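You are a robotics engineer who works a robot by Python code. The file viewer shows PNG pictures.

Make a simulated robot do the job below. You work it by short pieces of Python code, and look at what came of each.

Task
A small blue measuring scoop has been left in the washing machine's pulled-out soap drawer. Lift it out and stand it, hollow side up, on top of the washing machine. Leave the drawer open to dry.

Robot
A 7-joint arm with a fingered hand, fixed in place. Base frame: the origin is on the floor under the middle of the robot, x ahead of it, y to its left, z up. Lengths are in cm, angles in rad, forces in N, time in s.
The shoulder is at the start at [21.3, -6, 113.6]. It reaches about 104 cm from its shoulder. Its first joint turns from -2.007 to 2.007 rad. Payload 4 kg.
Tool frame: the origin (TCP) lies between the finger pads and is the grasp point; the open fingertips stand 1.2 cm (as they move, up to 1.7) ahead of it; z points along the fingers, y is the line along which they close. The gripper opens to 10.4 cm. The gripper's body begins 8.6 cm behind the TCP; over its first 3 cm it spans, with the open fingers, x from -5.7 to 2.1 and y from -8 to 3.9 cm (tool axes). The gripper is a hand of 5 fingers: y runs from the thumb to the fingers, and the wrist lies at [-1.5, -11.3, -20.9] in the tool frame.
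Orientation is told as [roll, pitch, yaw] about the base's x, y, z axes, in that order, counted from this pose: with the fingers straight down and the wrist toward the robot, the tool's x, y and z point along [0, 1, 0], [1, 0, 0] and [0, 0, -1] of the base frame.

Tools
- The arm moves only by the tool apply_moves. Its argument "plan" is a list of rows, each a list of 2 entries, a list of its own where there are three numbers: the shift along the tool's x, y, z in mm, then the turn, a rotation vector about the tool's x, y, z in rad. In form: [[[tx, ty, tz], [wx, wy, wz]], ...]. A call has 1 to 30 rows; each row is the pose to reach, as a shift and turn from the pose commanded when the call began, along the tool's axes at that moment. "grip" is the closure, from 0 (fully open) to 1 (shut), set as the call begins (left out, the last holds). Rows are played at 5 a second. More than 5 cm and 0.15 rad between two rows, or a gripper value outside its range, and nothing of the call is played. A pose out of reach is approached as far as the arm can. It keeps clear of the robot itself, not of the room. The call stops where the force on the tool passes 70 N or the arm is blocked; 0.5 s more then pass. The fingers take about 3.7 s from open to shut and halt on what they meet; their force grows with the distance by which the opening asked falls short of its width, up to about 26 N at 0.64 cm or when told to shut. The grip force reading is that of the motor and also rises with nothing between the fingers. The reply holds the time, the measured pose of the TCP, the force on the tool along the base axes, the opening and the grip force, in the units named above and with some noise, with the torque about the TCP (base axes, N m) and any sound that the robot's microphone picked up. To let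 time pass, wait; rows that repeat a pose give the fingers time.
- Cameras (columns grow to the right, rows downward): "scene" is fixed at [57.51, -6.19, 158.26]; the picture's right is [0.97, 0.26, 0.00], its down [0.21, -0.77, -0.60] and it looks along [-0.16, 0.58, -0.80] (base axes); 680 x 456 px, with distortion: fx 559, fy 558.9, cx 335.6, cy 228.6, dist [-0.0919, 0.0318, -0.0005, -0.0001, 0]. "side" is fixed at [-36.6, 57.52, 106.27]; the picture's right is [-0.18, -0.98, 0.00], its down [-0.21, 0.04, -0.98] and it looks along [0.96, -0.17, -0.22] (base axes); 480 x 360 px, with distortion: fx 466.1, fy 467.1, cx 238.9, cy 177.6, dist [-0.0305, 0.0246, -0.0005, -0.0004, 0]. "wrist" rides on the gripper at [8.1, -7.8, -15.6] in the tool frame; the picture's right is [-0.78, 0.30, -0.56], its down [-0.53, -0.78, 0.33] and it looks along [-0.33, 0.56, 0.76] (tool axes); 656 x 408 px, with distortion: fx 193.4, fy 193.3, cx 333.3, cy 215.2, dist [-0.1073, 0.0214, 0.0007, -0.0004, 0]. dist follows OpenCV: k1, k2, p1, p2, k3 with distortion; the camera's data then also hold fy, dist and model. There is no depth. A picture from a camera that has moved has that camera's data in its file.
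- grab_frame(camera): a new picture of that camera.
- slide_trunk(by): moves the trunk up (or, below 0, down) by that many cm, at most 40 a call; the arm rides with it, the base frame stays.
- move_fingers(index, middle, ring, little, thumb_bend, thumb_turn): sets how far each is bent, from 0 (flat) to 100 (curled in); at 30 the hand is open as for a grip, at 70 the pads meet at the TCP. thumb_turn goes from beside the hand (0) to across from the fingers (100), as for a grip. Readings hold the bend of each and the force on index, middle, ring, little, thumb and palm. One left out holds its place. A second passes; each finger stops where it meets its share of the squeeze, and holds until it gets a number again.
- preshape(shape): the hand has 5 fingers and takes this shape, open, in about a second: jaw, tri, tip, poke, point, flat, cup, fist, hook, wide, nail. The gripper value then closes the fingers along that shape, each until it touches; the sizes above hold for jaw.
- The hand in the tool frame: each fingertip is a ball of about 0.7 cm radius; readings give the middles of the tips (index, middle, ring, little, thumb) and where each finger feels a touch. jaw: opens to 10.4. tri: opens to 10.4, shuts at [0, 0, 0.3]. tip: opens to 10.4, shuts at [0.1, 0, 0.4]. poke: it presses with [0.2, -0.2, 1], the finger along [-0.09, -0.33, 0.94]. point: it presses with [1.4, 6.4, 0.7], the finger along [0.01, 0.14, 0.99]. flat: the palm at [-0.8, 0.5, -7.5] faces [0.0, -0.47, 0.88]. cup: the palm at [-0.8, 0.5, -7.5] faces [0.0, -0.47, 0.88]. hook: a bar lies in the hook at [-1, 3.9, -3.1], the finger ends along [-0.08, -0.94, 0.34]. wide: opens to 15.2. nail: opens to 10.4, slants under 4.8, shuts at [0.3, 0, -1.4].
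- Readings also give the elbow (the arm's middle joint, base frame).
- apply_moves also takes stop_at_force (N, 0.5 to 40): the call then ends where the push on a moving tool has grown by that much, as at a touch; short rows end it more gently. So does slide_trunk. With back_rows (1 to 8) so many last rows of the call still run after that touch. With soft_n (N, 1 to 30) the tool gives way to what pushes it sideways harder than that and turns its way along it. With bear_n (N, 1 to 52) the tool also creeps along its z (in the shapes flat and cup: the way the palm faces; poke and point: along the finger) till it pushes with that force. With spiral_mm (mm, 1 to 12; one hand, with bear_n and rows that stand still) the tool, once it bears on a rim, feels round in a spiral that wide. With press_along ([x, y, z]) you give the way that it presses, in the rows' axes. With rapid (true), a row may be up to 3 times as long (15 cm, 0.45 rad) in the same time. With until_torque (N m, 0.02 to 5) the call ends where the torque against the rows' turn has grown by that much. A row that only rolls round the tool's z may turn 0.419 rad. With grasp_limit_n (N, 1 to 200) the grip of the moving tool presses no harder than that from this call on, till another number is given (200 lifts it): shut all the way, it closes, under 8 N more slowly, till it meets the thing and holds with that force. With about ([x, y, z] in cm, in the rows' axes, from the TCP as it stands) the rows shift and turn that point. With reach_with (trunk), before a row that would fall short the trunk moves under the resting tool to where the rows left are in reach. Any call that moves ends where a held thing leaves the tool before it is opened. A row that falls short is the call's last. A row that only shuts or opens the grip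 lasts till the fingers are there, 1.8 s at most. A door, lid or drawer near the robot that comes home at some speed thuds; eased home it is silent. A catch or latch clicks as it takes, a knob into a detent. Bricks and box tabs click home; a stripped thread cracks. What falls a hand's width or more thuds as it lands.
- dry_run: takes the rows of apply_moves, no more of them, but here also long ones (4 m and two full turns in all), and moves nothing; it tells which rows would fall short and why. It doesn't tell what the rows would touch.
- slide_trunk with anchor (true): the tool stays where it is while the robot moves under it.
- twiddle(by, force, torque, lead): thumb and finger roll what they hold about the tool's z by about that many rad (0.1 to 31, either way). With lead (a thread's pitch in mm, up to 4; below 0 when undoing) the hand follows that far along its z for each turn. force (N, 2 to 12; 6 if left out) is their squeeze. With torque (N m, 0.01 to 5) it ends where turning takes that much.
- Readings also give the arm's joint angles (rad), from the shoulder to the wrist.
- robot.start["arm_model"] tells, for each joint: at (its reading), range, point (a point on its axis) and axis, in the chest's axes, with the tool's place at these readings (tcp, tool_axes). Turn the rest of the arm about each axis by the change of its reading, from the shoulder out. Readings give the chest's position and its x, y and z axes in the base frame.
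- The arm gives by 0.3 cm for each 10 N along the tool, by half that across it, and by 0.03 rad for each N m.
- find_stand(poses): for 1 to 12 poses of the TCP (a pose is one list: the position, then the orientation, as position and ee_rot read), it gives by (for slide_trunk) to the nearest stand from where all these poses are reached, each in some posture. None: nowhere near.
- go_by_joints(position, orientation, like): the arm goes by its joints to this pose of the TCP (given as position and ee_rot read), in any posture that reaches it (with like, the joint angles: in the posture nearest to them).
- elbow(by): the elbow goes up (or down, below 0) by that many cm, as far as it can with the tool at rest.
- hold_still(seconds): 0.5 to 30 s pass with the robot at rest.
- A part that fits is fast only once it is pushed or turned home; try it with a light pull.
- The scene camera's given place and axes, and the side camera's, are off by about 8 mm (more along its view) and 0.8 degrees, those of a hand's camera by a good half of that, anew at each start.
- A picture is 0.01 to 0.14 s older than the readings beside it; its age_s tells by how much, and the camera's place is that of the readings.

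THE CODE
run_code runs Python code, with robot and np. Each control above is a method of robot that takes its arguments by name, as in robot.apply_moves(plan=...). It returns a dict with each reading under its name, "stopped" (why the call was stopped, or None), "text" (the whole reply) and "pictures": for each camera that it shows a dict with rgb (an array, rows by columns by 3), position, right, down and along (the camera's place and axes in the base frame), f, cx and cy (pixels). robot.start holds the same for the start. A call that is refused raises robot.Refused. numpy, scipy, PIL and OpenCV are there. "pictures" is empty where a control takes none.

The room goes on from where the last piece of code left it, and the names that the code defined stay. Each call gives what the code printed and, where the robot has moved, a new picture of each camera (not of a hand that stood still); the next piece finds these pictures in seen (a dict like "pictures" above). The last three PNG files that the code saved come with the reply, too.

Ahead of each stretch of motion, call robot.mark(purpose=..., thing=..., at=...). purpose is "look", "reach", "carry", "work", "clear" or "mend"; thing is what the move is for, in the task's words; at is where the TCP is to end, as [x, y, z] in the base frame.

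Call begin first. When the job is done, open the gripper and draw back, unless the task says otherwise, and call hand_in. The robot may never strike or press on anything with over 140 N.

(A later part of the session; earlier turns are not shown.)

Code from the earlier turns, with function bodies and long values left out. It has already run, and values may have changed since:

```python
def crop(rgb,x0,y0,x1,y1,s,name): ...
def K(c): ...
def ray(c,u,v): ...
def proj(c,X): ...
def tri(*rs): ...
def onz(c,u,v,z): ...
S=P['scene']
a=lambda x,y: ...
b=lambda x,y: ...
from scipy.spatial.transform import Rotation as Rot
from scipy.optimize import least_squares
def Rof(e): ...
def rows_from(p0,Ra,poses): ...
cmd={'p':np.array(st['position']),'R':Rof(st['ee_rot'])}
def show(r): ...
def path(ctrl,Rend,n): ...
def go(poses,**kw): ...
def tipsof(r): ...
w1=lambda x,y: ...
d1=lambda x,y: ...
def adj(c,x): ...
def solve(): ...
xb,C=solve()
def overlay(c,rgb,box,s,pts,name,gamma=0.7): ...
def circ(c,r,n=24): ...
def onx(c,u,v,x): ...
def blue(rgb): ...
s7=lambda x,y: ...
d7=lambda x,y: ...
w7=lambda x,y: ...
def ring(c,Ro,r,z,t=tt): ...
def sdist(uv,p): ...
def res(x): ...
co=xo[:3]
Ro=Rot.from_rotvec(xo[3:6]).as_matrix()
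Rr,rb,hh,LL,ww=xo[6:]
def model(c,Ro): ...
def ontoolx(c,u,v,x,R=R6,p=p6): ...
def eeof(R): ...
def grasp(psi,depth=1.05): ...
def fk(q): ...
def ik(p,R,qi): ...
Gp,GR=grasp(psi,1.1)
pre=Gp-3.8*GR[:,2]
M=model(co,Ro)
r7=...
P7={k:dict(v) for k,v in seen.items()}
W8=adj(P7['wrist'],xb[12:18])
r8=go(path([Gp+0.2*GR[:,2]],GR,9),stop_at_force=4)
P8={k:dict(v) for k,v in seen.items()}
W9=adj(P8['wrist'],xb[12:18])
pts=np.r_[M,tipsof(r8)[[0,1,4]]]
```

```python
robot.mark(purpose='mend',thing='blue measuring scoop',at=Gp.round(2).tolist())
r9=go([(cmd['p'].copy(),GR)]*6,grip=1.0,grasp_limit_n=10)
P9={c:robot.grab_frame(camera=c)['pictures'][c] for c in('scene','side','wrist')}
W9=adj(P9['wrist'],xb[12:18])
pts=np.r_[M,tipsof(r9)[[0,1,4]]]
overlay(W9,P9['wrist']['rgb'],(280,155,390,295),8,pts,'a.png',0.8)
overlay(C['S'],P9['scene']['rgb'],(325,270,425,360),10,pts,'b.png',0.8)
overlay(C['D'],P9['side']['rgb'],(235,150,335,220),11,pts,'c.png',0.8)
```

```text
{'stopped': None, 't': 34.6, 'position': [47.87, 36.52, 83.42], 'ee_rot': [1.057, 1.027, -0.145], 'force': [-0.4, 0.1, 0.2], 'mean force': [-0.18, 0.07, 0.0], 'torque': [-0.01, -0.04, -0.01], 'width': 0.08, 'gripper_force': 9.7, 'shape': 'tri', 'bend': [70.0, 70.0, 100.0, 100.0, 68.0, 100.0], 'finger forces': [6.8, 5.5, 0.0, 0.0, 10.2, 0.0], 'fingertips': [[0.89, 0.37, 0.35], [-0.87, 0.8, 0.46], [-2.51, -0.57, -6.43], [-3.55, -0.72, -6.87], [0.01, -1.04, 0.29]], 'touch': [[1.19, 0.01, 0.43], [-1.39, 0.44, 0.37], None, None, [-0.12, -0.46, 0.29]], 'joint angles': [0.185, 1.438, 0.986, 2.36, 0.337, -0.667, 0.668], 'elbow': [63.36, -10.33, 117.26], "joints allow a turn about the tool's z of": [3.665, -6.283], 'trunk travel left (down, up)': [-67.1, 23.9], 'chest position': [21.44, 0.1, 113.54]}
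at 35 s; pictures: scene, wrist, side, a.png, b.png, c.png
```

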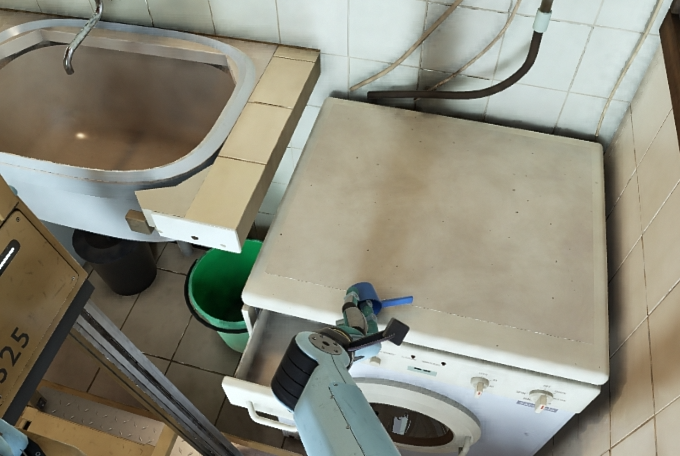

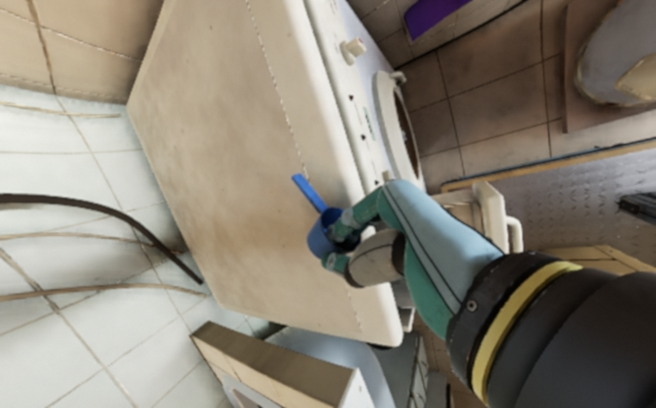

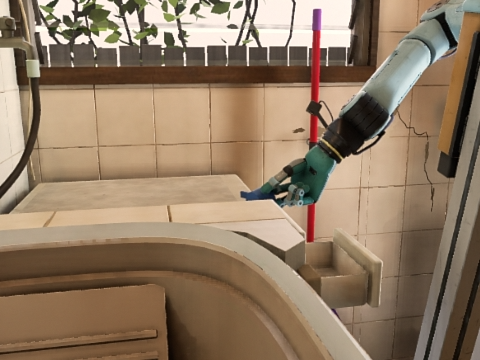

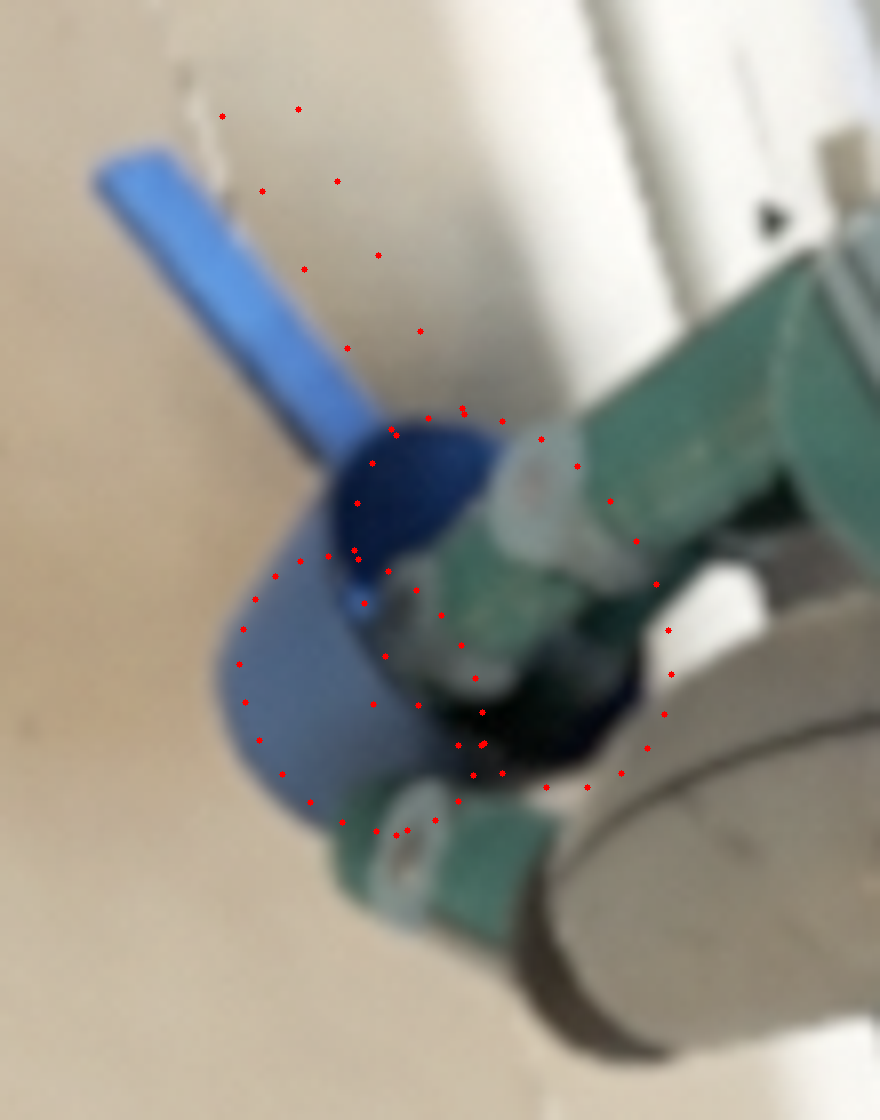

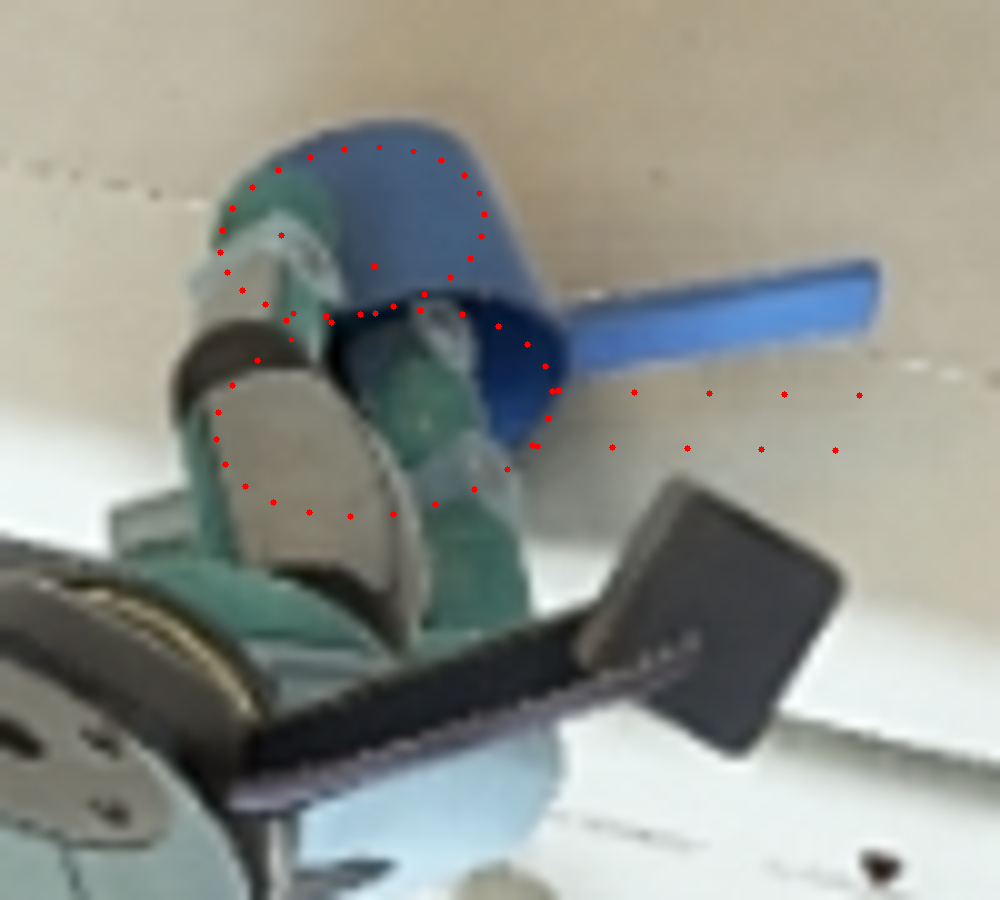

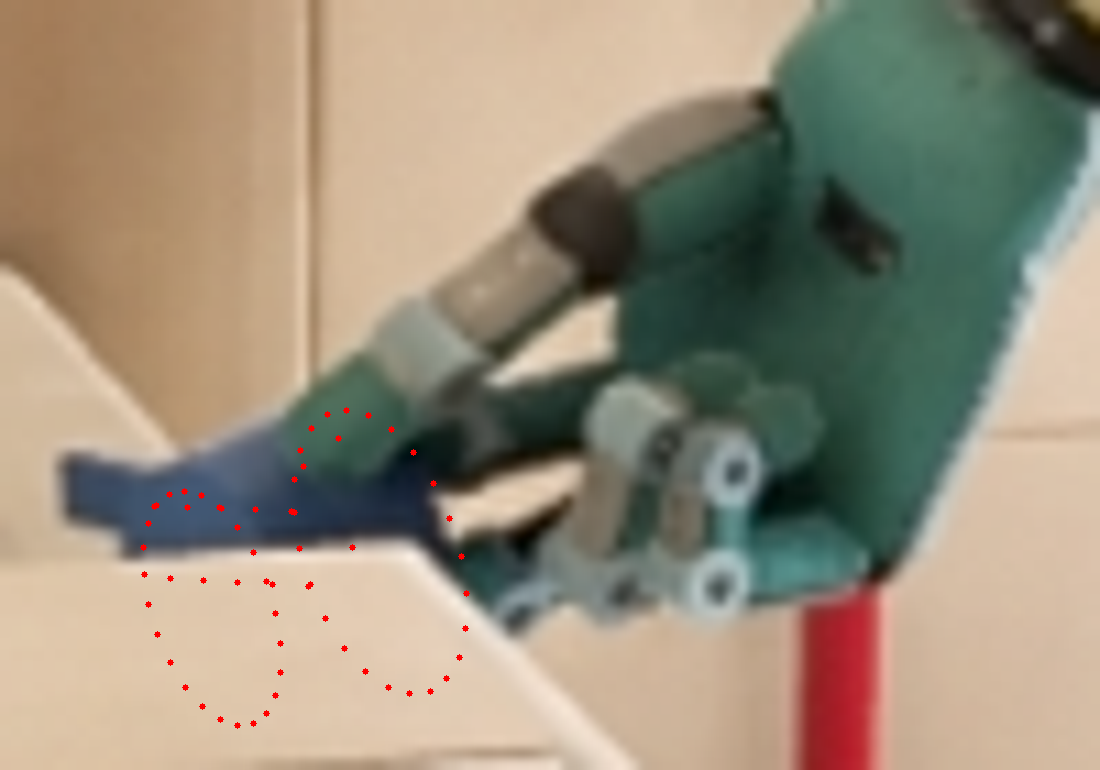

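```python
w9=lambda x,y:(280+x/8-.5,155+y/8-.5)
s9=lambda x,y:(325+x/10-.5,270+y/10-.5)
d9=lambda x,y:(235+x/11-.5,150+y/11-.5)
def fitpose(rimobs,baseobs,ptobs,c0,Rinit):
    def res(x):
        c=c0+x[:3];R_=Rinit@Rot.from_rotvec(x[3:6]).as_matrix();o=[]
        for obs,rr,z in((rimobs,Rr,0),(baseobs,rb,-hh)):
            for cam,ps in obs:
                uv=proj(cam,ring(c,R_,rr,z));o+=[sdist(uv,np.array(p)) for p in ps]
        for cam,X,p in ptobs:o+=list(proj(cam,c+R_@X)[0]-p)
        return np.array(o)
    f=least_squares(res,np.zeros(6));print('rms',f.fun.std().round(2),f.fun.round(1))
    return c0+f.x[:3],Rinit@Rot.from_rotvec(f.x[3:]).as_matrix()
c9,Ro9=fitpose(
 [(W9,[w9(*p) for p in [(330,490),(350,450),(400,420),(460,422),(500,438),(333,560),(363,640),(408,705),(642,670),(620,730),(570,768)]]),(C['S'],[s9(*p) for p in [(350,308),(420,291),(490,291),(545,316),(570,355),(550,410),(510,450)]]),(C['D'],[d9(432,470),d9(448,530)])],
 [(W9,[w9(*p) for p in [(215,680),(225,740),(265,795),(320,832),(228,630)]]),(C['S'],[s9(*p) for p in [(290,148),(340,125),(400,118),(450,133)]]),(C['D'],[d9(122,540)])],
 [(W9,[LL,ww,0],w9(98,165)),(W9,[LL,-ww,0],w9(165,145)),(C['S'],[LL,ww,0],s9(880,278)),(C['S'],[LL,-ww,0],s9(868,330)),(C['D'],[LL,ww,-.4],d9(58,455)),(C['D'],[LL,-ww,-.4],d9(65,520))],co,Ro)
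R9=Rof(r9['ee_rot']);p9=np.array(r9['position'])
cT=R9.T@(c9-p9);RT=R9.T@Ro9
print(c9.round(2),Ro9.round(3),cT.round(2),RT.round(3),'lowest',model(c9,Ro9)[:,2].min())
Mt=model(cT,RT)
def upright(yaw,RT):
    e=RT[:,2];ax=np.cross(e,[0,0,-1]);A=Rot.from_rotvec(ax/np.linalg.norm(ax)*np.arccos(-e[2])).as_matrix()
    return Rof([0,0,yaw])@A
for yw in(-0.9,-0.7,-0.5,-0.3):
    Rf=upright(yw,RT);print(yw,eeof(Rf).round(2),(Rf@RT).round(2)[:,[0,2]].T.tolist(),round(Rot.from_matrix(GR.T@Rf).magnitude(),2),(Mt@Rf.T)[:,2].min())
```

```text
rms 0.63 [-1.2 -1.  -0.2  0.5  0.6 -1.3 -0.7  0.3 -0.3 -0.6  0.4  0.9  0.7  0.6
  0.   0.2  0.4  0.8 -1.2 -0.5 -0.1  0.6  0.3  0.1 -0.5  0.1  0.6  0.8
  0.4  0.1 -0.3  0.5  0.1  0.5 -0.6  0.5 -0.4  0.3  1.3 -0.5  1.2  0.2]
[49.44 36.07 81.61] [[ 0.89  -0.004  0.456]
 [ 0.455  0.071 -0.888]
 [-0.029  0.998  0.064]] [ 0.29  2.39 -0.41] [[ 0.879  0.473  0.061]
 [ 0.446 -0.861  0.244]
 [ 0.168 -0.188 -0.968]] lowest 78.98206608656491
-0.9 [ 0.06 -0.25 -0.91] [[0.98, 0.18, -0.0], [0.0, -0.0, 1.0]] 1.52 -2.627207013256523
-0.7 [ 0.06 -0.25 -0.71] [[0.93, 0.38, -0.0], [0.0, -0.0, 1.0]] 1.51 -2.627207013256523
-0.5 [ 0.06 -0.25 -0.51] [[0.83, 0.55, -0.0], [0.0, -0.0, 1.0]] 1.51 -2.6272070132565224
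-0.3 [ 0.06 -0.25 -0.31] [[0.71, 0.71, -0.0], [0.0, -0.0, 1.0]] 1.54 -2.6272070132565224
at 35 s; pictures: none, as the robot has not moved
```

```python
Rf=upright(-0.55,RT)
off=cmd['p']-p9
Pf=np.array([54,50,82.9])
ps=path([cmd['p']+[0,0.5,3.8],[51,44,86],[54,50,85.2],Pf],Rf,26)
hp=np.array([[.95,.4,.4],[-.9,.8,.4],[0,-1,.35],[-.9,2,-.8],[-.9,3.8,-3.2],[-3,2,-3],[-4.5,2.3,-4.5],[-2.6,-.5,-3.5],[0,3.3,-8],[-4.5,3,-9]])
print(np.round([(p+Mt@R.T)[:,2].min()-79 for p,R in ps],1))
hc=np.round([(p+hp@R.T)[:,2].min()-.9-79 for p,R in ps],1);print(hc)
d=robot.dry_run(plan=rows_from(cmd['p'],cmd['R'],ps+[(Pf-[0,0,1.6],Rf)]));print(d['text'])
if 'every row is in reach' in d['text'] and hc[5:].min()>1.2:
    robot.mark(purpose='carry',thing='blue measuring scoop',at=[54,50,81.6])
    r10=go(ps)
```

```text
[0.  0.2 0.6 1.  1.3 1.6 1.8 1.9 2.  2.1 2.1 2.1 2.1 2.1 2.2 2.2 2.2 2.2
 2.1 2.1 2.  1.8 1.6 1.5 1.3 1.3]
[0.7 1.  1.5 2.  2.7 3.3 3.9 4.4 4.6 4.8 4.9 4.9 4.9 4.8 4.8 4.7 4.6 4.4
 4.3 4.1 3.8 3.4 3.  2.7 2.5 2.4]
every row is in reach
fingertips at the last pose, as now bent (base frame): [[55.0, 50.4, 81.1], [54.4, 48.7, 81.1], [50.8, 48.5, 87.3], [50.0, 47.7, 87.7], [53.4, 50.4, 80.8]]
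{'stopped': None, 't': 40.2, 'position': [54.15, 49.95, 82.94], 'ee_rot': [0.069, -0.244, -0.559], 'force': [0.4, -0.4, -0.8], 'torque': [-0.02, 0.0, -0.01], 'width': 0.2, 'gripper_force': 10.0, 'shape': 'tri', 'bend': [70.0, 69.0, 100.0, 100.0, 68.0, 100.0], 'finger forces': [5.8, 5.0, 0.0, 0.1, 9.6, 0.0], 'fingertips': [[0.89, 0.37, 0.35], [-0.87, 0.8, 0.46], [-2.47, -0.45, -6.44], [-3.75, -0.55, -6.98], [-0.11, -1.05, 0.36]], 'touch': [[1.14, -0.02, 0.42], [-1.31, 0.4, 0.44], None, None, [-0.11, -0.4, 0.26]], 'joint angles': [-0.941, 1.203, 0.579, 1.431, 1.709, -1.487, -0.44], 'elbow': [43.53, 28.26, 125.92], "joints allow a turn about the tool's z of": [4.189, -5.236], 'trunk travel left (down, up)': [-67.1, 23.9], 'chest position': [21.48, 0.12, 113.67]}
at 40 s; pictures: scene, wrist, side
```

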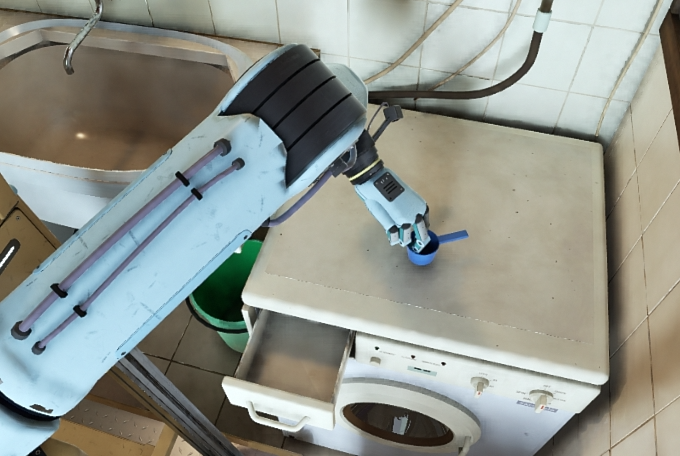

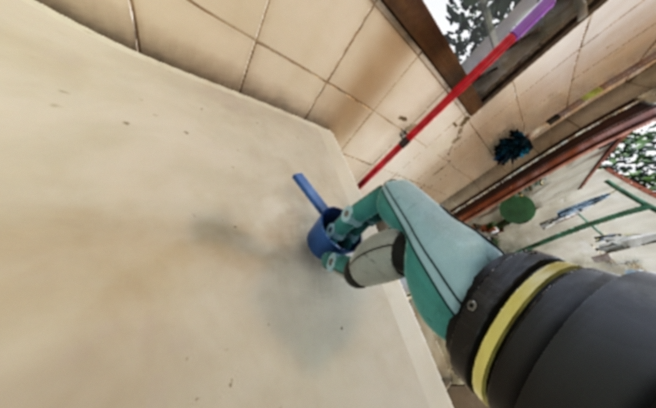

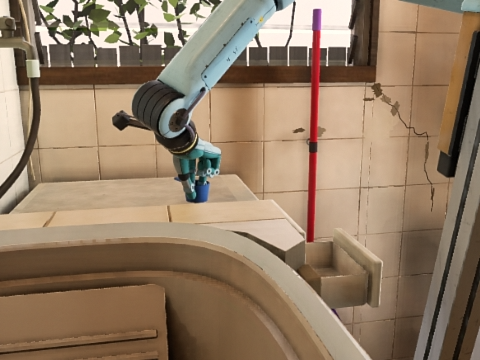

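```python
robot.mark(purpose='carry',thing='blue measuring scoop',at=[54,50,81.6])
r11=go([(Pf-[0,0,z],Rf) for z in (0.25,0.5,0.7,0.88,1.02,1.14,1.25,1.35,1.45,1.55)],stop_at_force=2)
P11={c:robot.grab_frame(camera=c)['pictures'][c] for c in('scene','side','wrist')}
pts=np.array(r11['position'])+Mt@Rof(r11['ee_rot']).T
overlay(adj(P11['wrist'],xb[12:18]),P11['wrist']['rgb'],(280,155,390,295),8,pts,'a.png',0.8)
overlay(C['S'],P11['scene']['rgb'],(385,205,485,285),10,pts,'b.png',0.8)
```

```text
{'stopped': None, 't': 42.5, 'position': [53.94, 49.93, 81.39], 'ee_rot': [0.069, -0.244, -0.559], 'force': [-0.2, 0.4, -0.7], 'torque': [-0.01, 0.04, 0.0], 'width': 0.12, 'gripper_force': 9.7, 'shape': 'tri', 'bend': [70.0, 70.0, 100.0, 100.0, 68.0, 100.0], 'finger forces': [4.4, 4.2, 0.0, 0.0, 9.1, 0.0], 'fingertips': [[0.89, 0.42, 0.36], [-0.76, 0.61, 0.47], [-2.47, -0.45, -6.44], [-3.75, -0.55, -6.98], [0.07, -1.04, 0.18]], 'touch': [[1.12, 0.11, 0.4], [-1.2, 0.46, 0.29], None, None, [-0.12, -0.44, 0.26]], 'joint angles': [-0.948, 1.229, 0.571, 1.421, 1.698, -1.478, -0.426], 'elbow': [43.68, 28.54, 124.67], "joints allow a turn about the tool's z of": [4.189, -5.236], 'trunk travel left (down, up)': [-67.1, 23.9], 'chest position': [21.49, 0.12, 113.67]}
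at 43 s; pictures: scene, wrist, side, a.png, b.png
```

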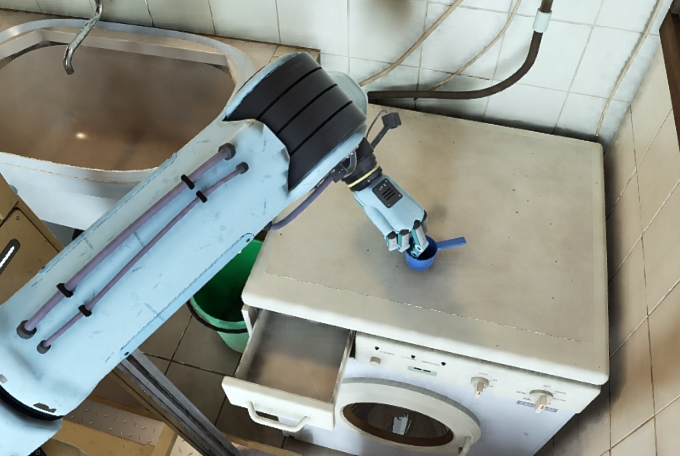

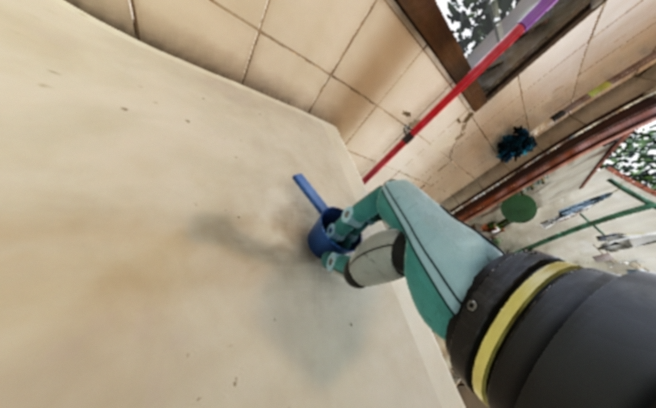

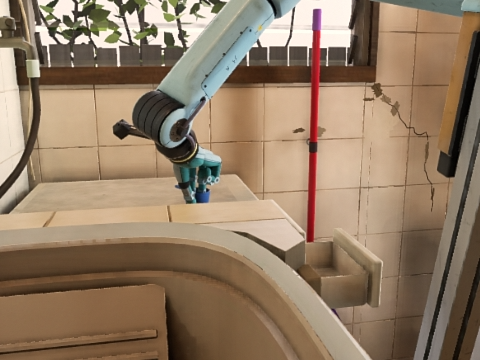

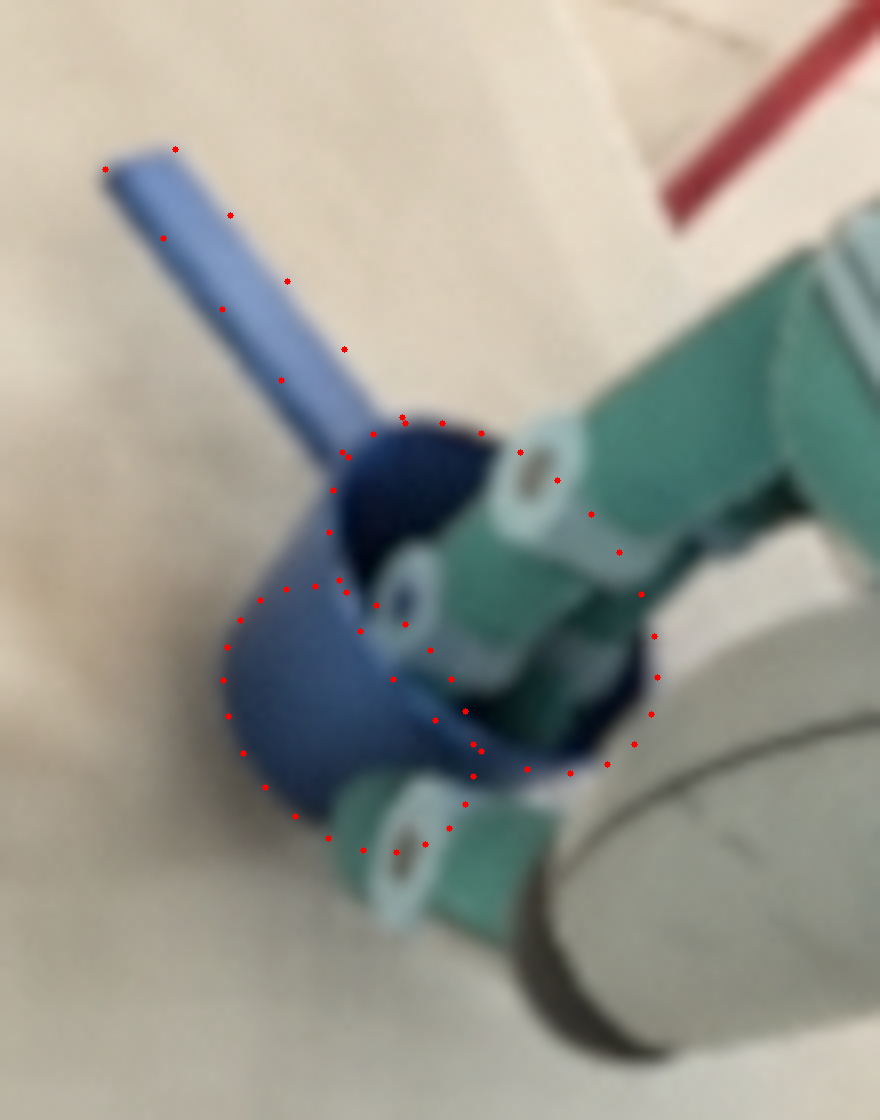

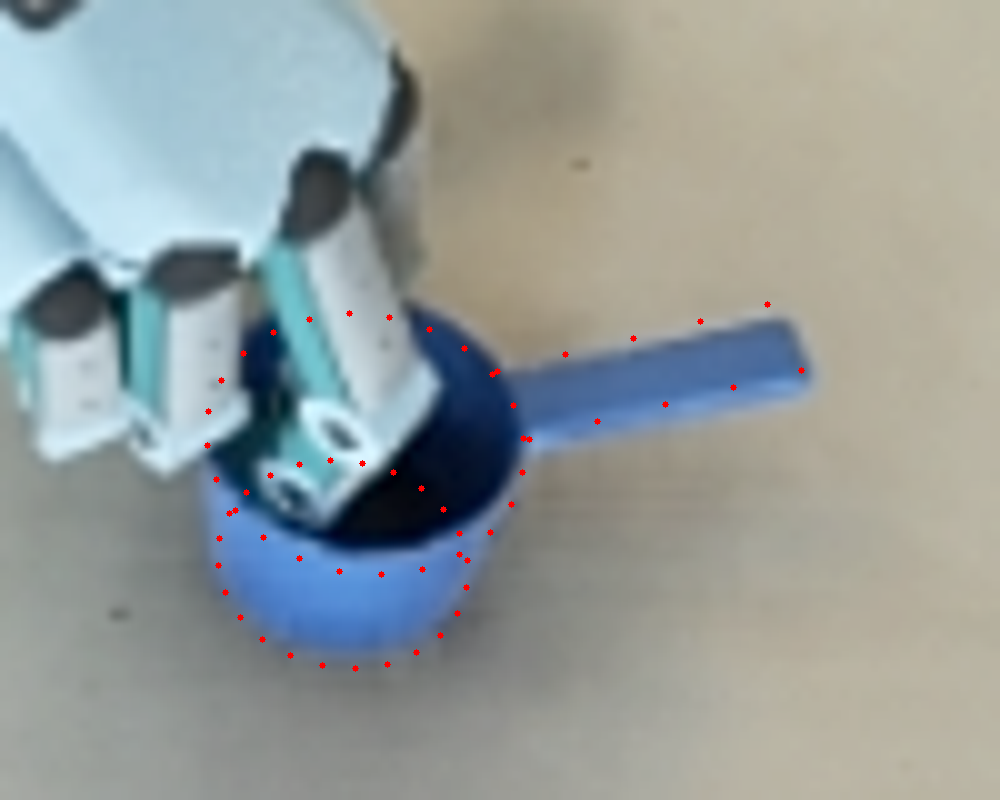

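```python
robot.mark(purpose='carry',thing='blue measuring scoop',at=[54,50,81.0])
A=cmd['p'].copy()
r12=go([(A-[0,0,z],Rf) for z in (0.1,0.2,0.3,0.4,0.5,0.6)],stop_at_force=2)
```

```text
{'stopped': "stopped in row 3: the force on the tool changed by as much as was asked; the commanded pose now lies on the row's line, as far along as the tool got", 't': 43.6, 'position': [53.99, 49.9, 81.36], 'ee_rot': [0.069, -0.244, -0.559], 'force': [-0.8, -0.5, 1.2], 'torque': [0.01, 0.0, -0.03], 'width': 0.2, 'gripper_force': 10.1, 'shape': 'tri', 'bend': [70.0, 70.0, 100.0, 100.0, 68.0, 100.0], 'finger forces': [4.6, 4.7, 0.0, 0.1, 9.7, 0.0], 'fingertips': [[0.89, 0.42, 0.36], [-0.8, 0.75, 0.25], [-2.47, -0.45, -6.44], [-3.75, -0.55, -6.98], [0.07, -1.04, 0.18]], 'touch': [[1.14, 0.09, 0.36], [-1.25, 0.44, 0.29], None, None, [-0.13, -0.38, 0.35]], 'joint angles': [-0.946, 1.23, 0.571, 1.421, 1.696, -1.478, -0.426], 'elbow': [43.67, 28.61, 124.8], "joints allow a turn about the tool's z of": [4.189, -5.236], 'trunk travel left (down, up)': [-67.2, 23.8], 'chest position': [21.48, 0.11, 113.67], 'stopped in row 3': "the force on the tool changed by as much as was asked; the commanded pose now lies on the row's line, as far along as the tool got"}
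at 44 s; pictures: scene, wrist, side
```

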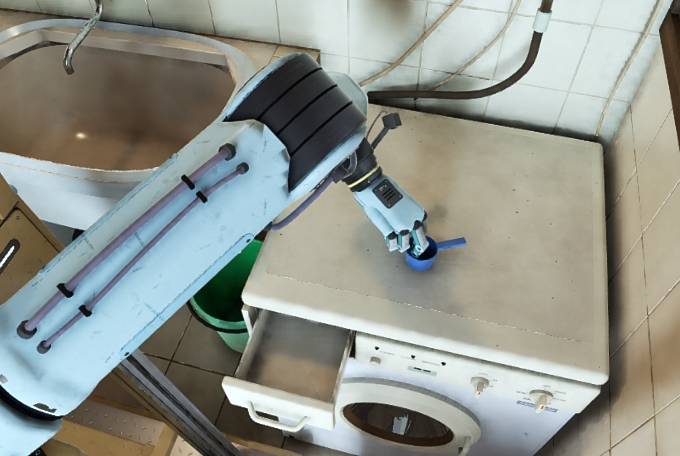

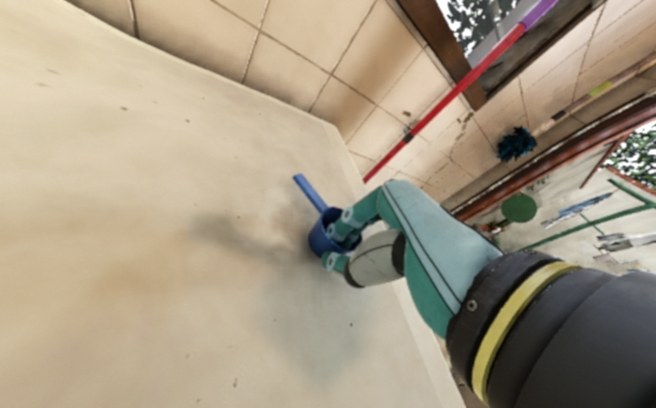

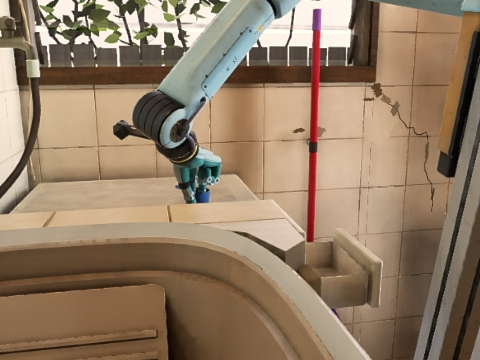

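```python
A=cmd['p'].copy();Rc=cmd['R'].copy()
dr=np.array([0,0,1.])-Rc[:,2];dr/=np.linalg.norm(dr)
end=A+np.array([-5,2,17])
robot.mark(purpose='clear',thing='blue measuring scoop',at=end.round(1).tolist())
r13=go([(A,Rc)]*6+[(A+dr*s,Rc) for s in (0.2,0.6,1.2,1.9,2.7,3.6,4.6)],grip=0.81)
if not r13['stopped'] and max(r13['finger forces'])<0.6:
    r14=go(path([cmd['p']+dr*6,end],Rc,16),grip=0.0)
```

```text
{'stopped': None, 't': 47.9, 'position': [53.49, 50.04, 86.22], 'ee_rot': [0.069, -0.244, -0.559], 'force': [-0.1, 0.0, -0.3], 'torque': [0.04, -0.01, -0.01], 'width': 2.24, 'gripper_force': 0.1, 'shape': 'tri', 'bend': [62.0, 63.0, 95.0, 96.0, 61.0, 100.0], 'finger forces': [0.1, 0.1, 0.1, 0.0, 0.0, 0.0], 'fingertips': [[0.92, 1.68, 0.39], [-0.83, 1.69, 0.43], [-2.48, -0.68, -5.44], [-3.58, -0.85, -6.26], [0.01, -1.7, 0.36]], 'joint angles': [-0.937, 1.148, 0.6, 1.456, 1.733, -1.513, -0.457], 'elbow': [43.06, 27.69, 127.97], "joints allow a turn about the tool's z of": [4.189, -5.236], 'trunk travel left (down, up)': [-67.2, 23.8], 'chest position': [21.48, 0.11, 113.67]}
{'stopped': None, 't': 51.4, 'position': [49.19, 52.01, 98.29], 'ee_rot': [0.062, -0.248, -0.556], 'force': [-0.7, 0.2, 0.3], 'torque': [0.0, 0.02, 0.02], 'width': 9.87, 'gripper_force': 0.1, 'shape': 'tri', 'bend': [30.0, 30.0, 95.0, 96.0, 34.0, 97.0], 'finger forces': [0.0, 0.0, 0.0, 0.1, 0.1, 0.1], 'fingertips': [[0.91, 5.84, 0.37], [-0.92, 5.88, 0.37], [-2.48, -0.68, -5.44], [-3.58, -0.85, -6.26], [0.05, -5.95, 0.16]], 'joint angles': [-0.972, 0.979, 0.681, 1.45, 1.847, -1.655, -0.56], 'elbow': [40.18, 25.9, 134.8], "joints allow a turn about the tool's z of": [4.189, -2.094], 'trunk travel left (down, up)': [-67.2, 23.8], 'chest position': [21.48, 0.11, 113.67]}
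at 51 s; pictures: scene, wrist, side
```

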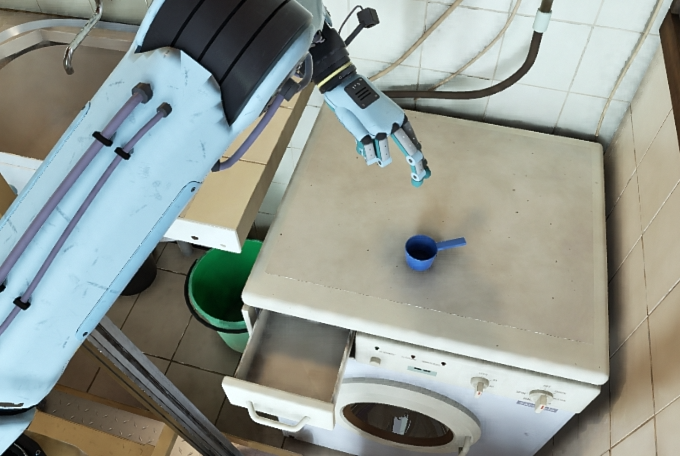

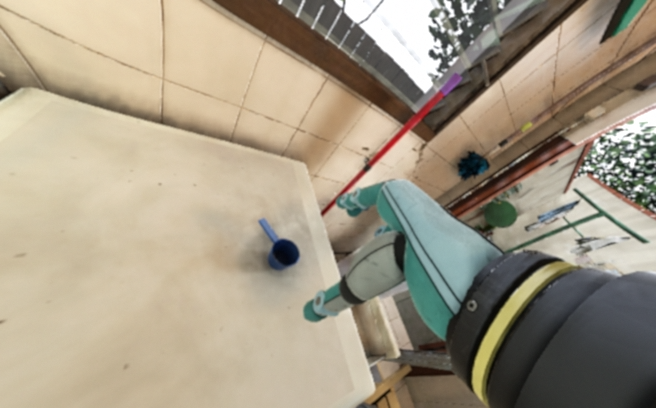

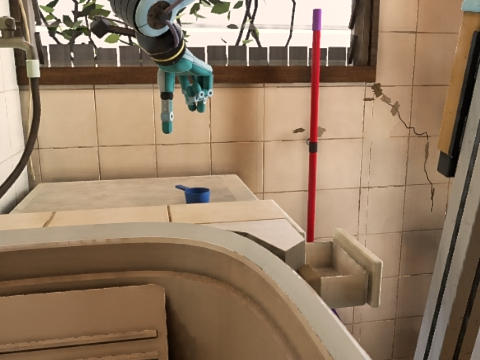

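```python
E={c:robot.grab_frame(camera=c)['pictures'][c] for c in('scene','side')}
crop(E['scene']['rgb'],385,210,485,290,8,'a.png')
crop(E['side']['rgb'],160,165,240,215,10,'b.png')
both=np.hstack([S['rgb'][290:440,210:580],E['scene']['rgb'][290:440,210:580]])
crop(both,0,0,740,150,2,'c.png')
```

```text
at 51 s; pictures: a.png, b.png, c.png
```

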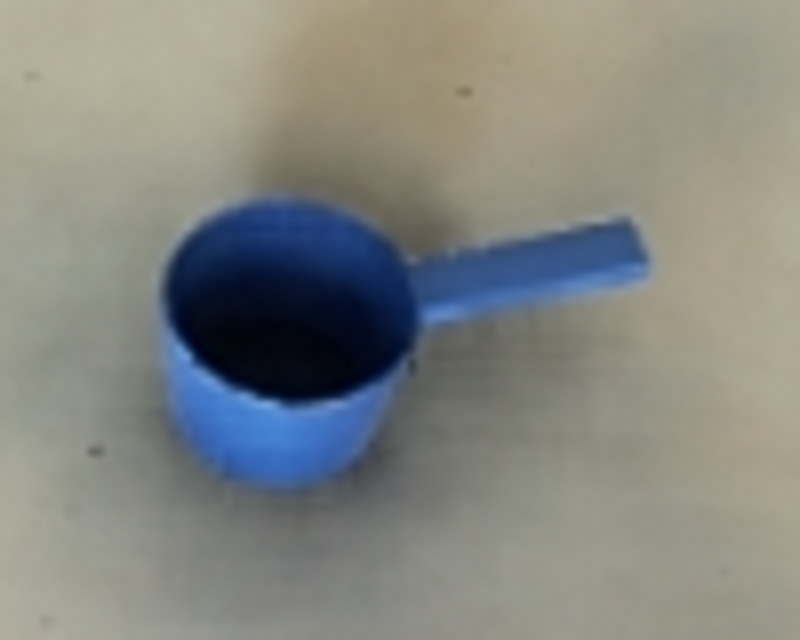

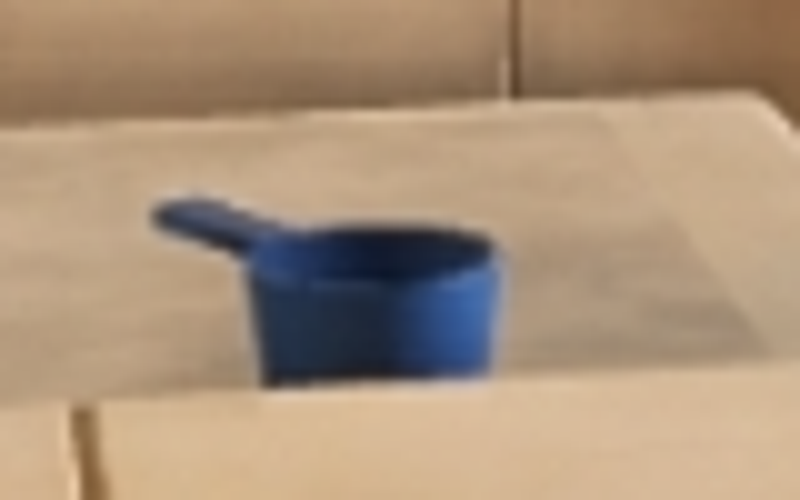

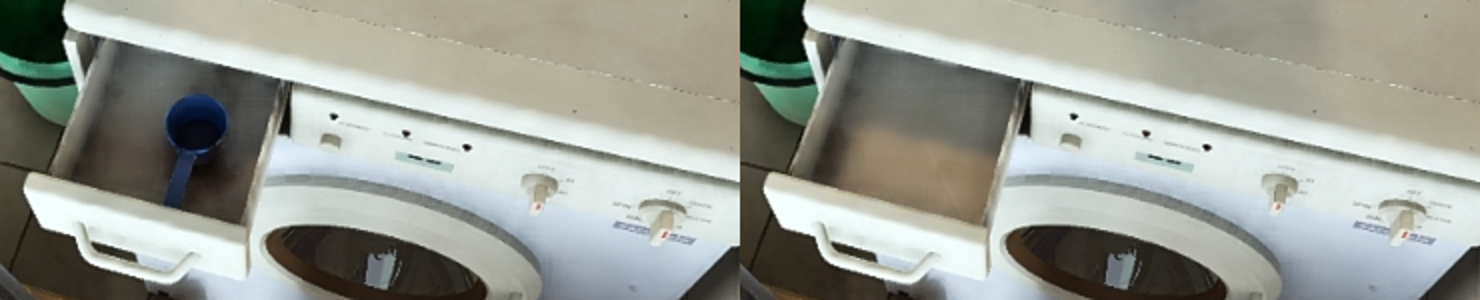

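Request:
hand_in()

```text
Handed in.
```

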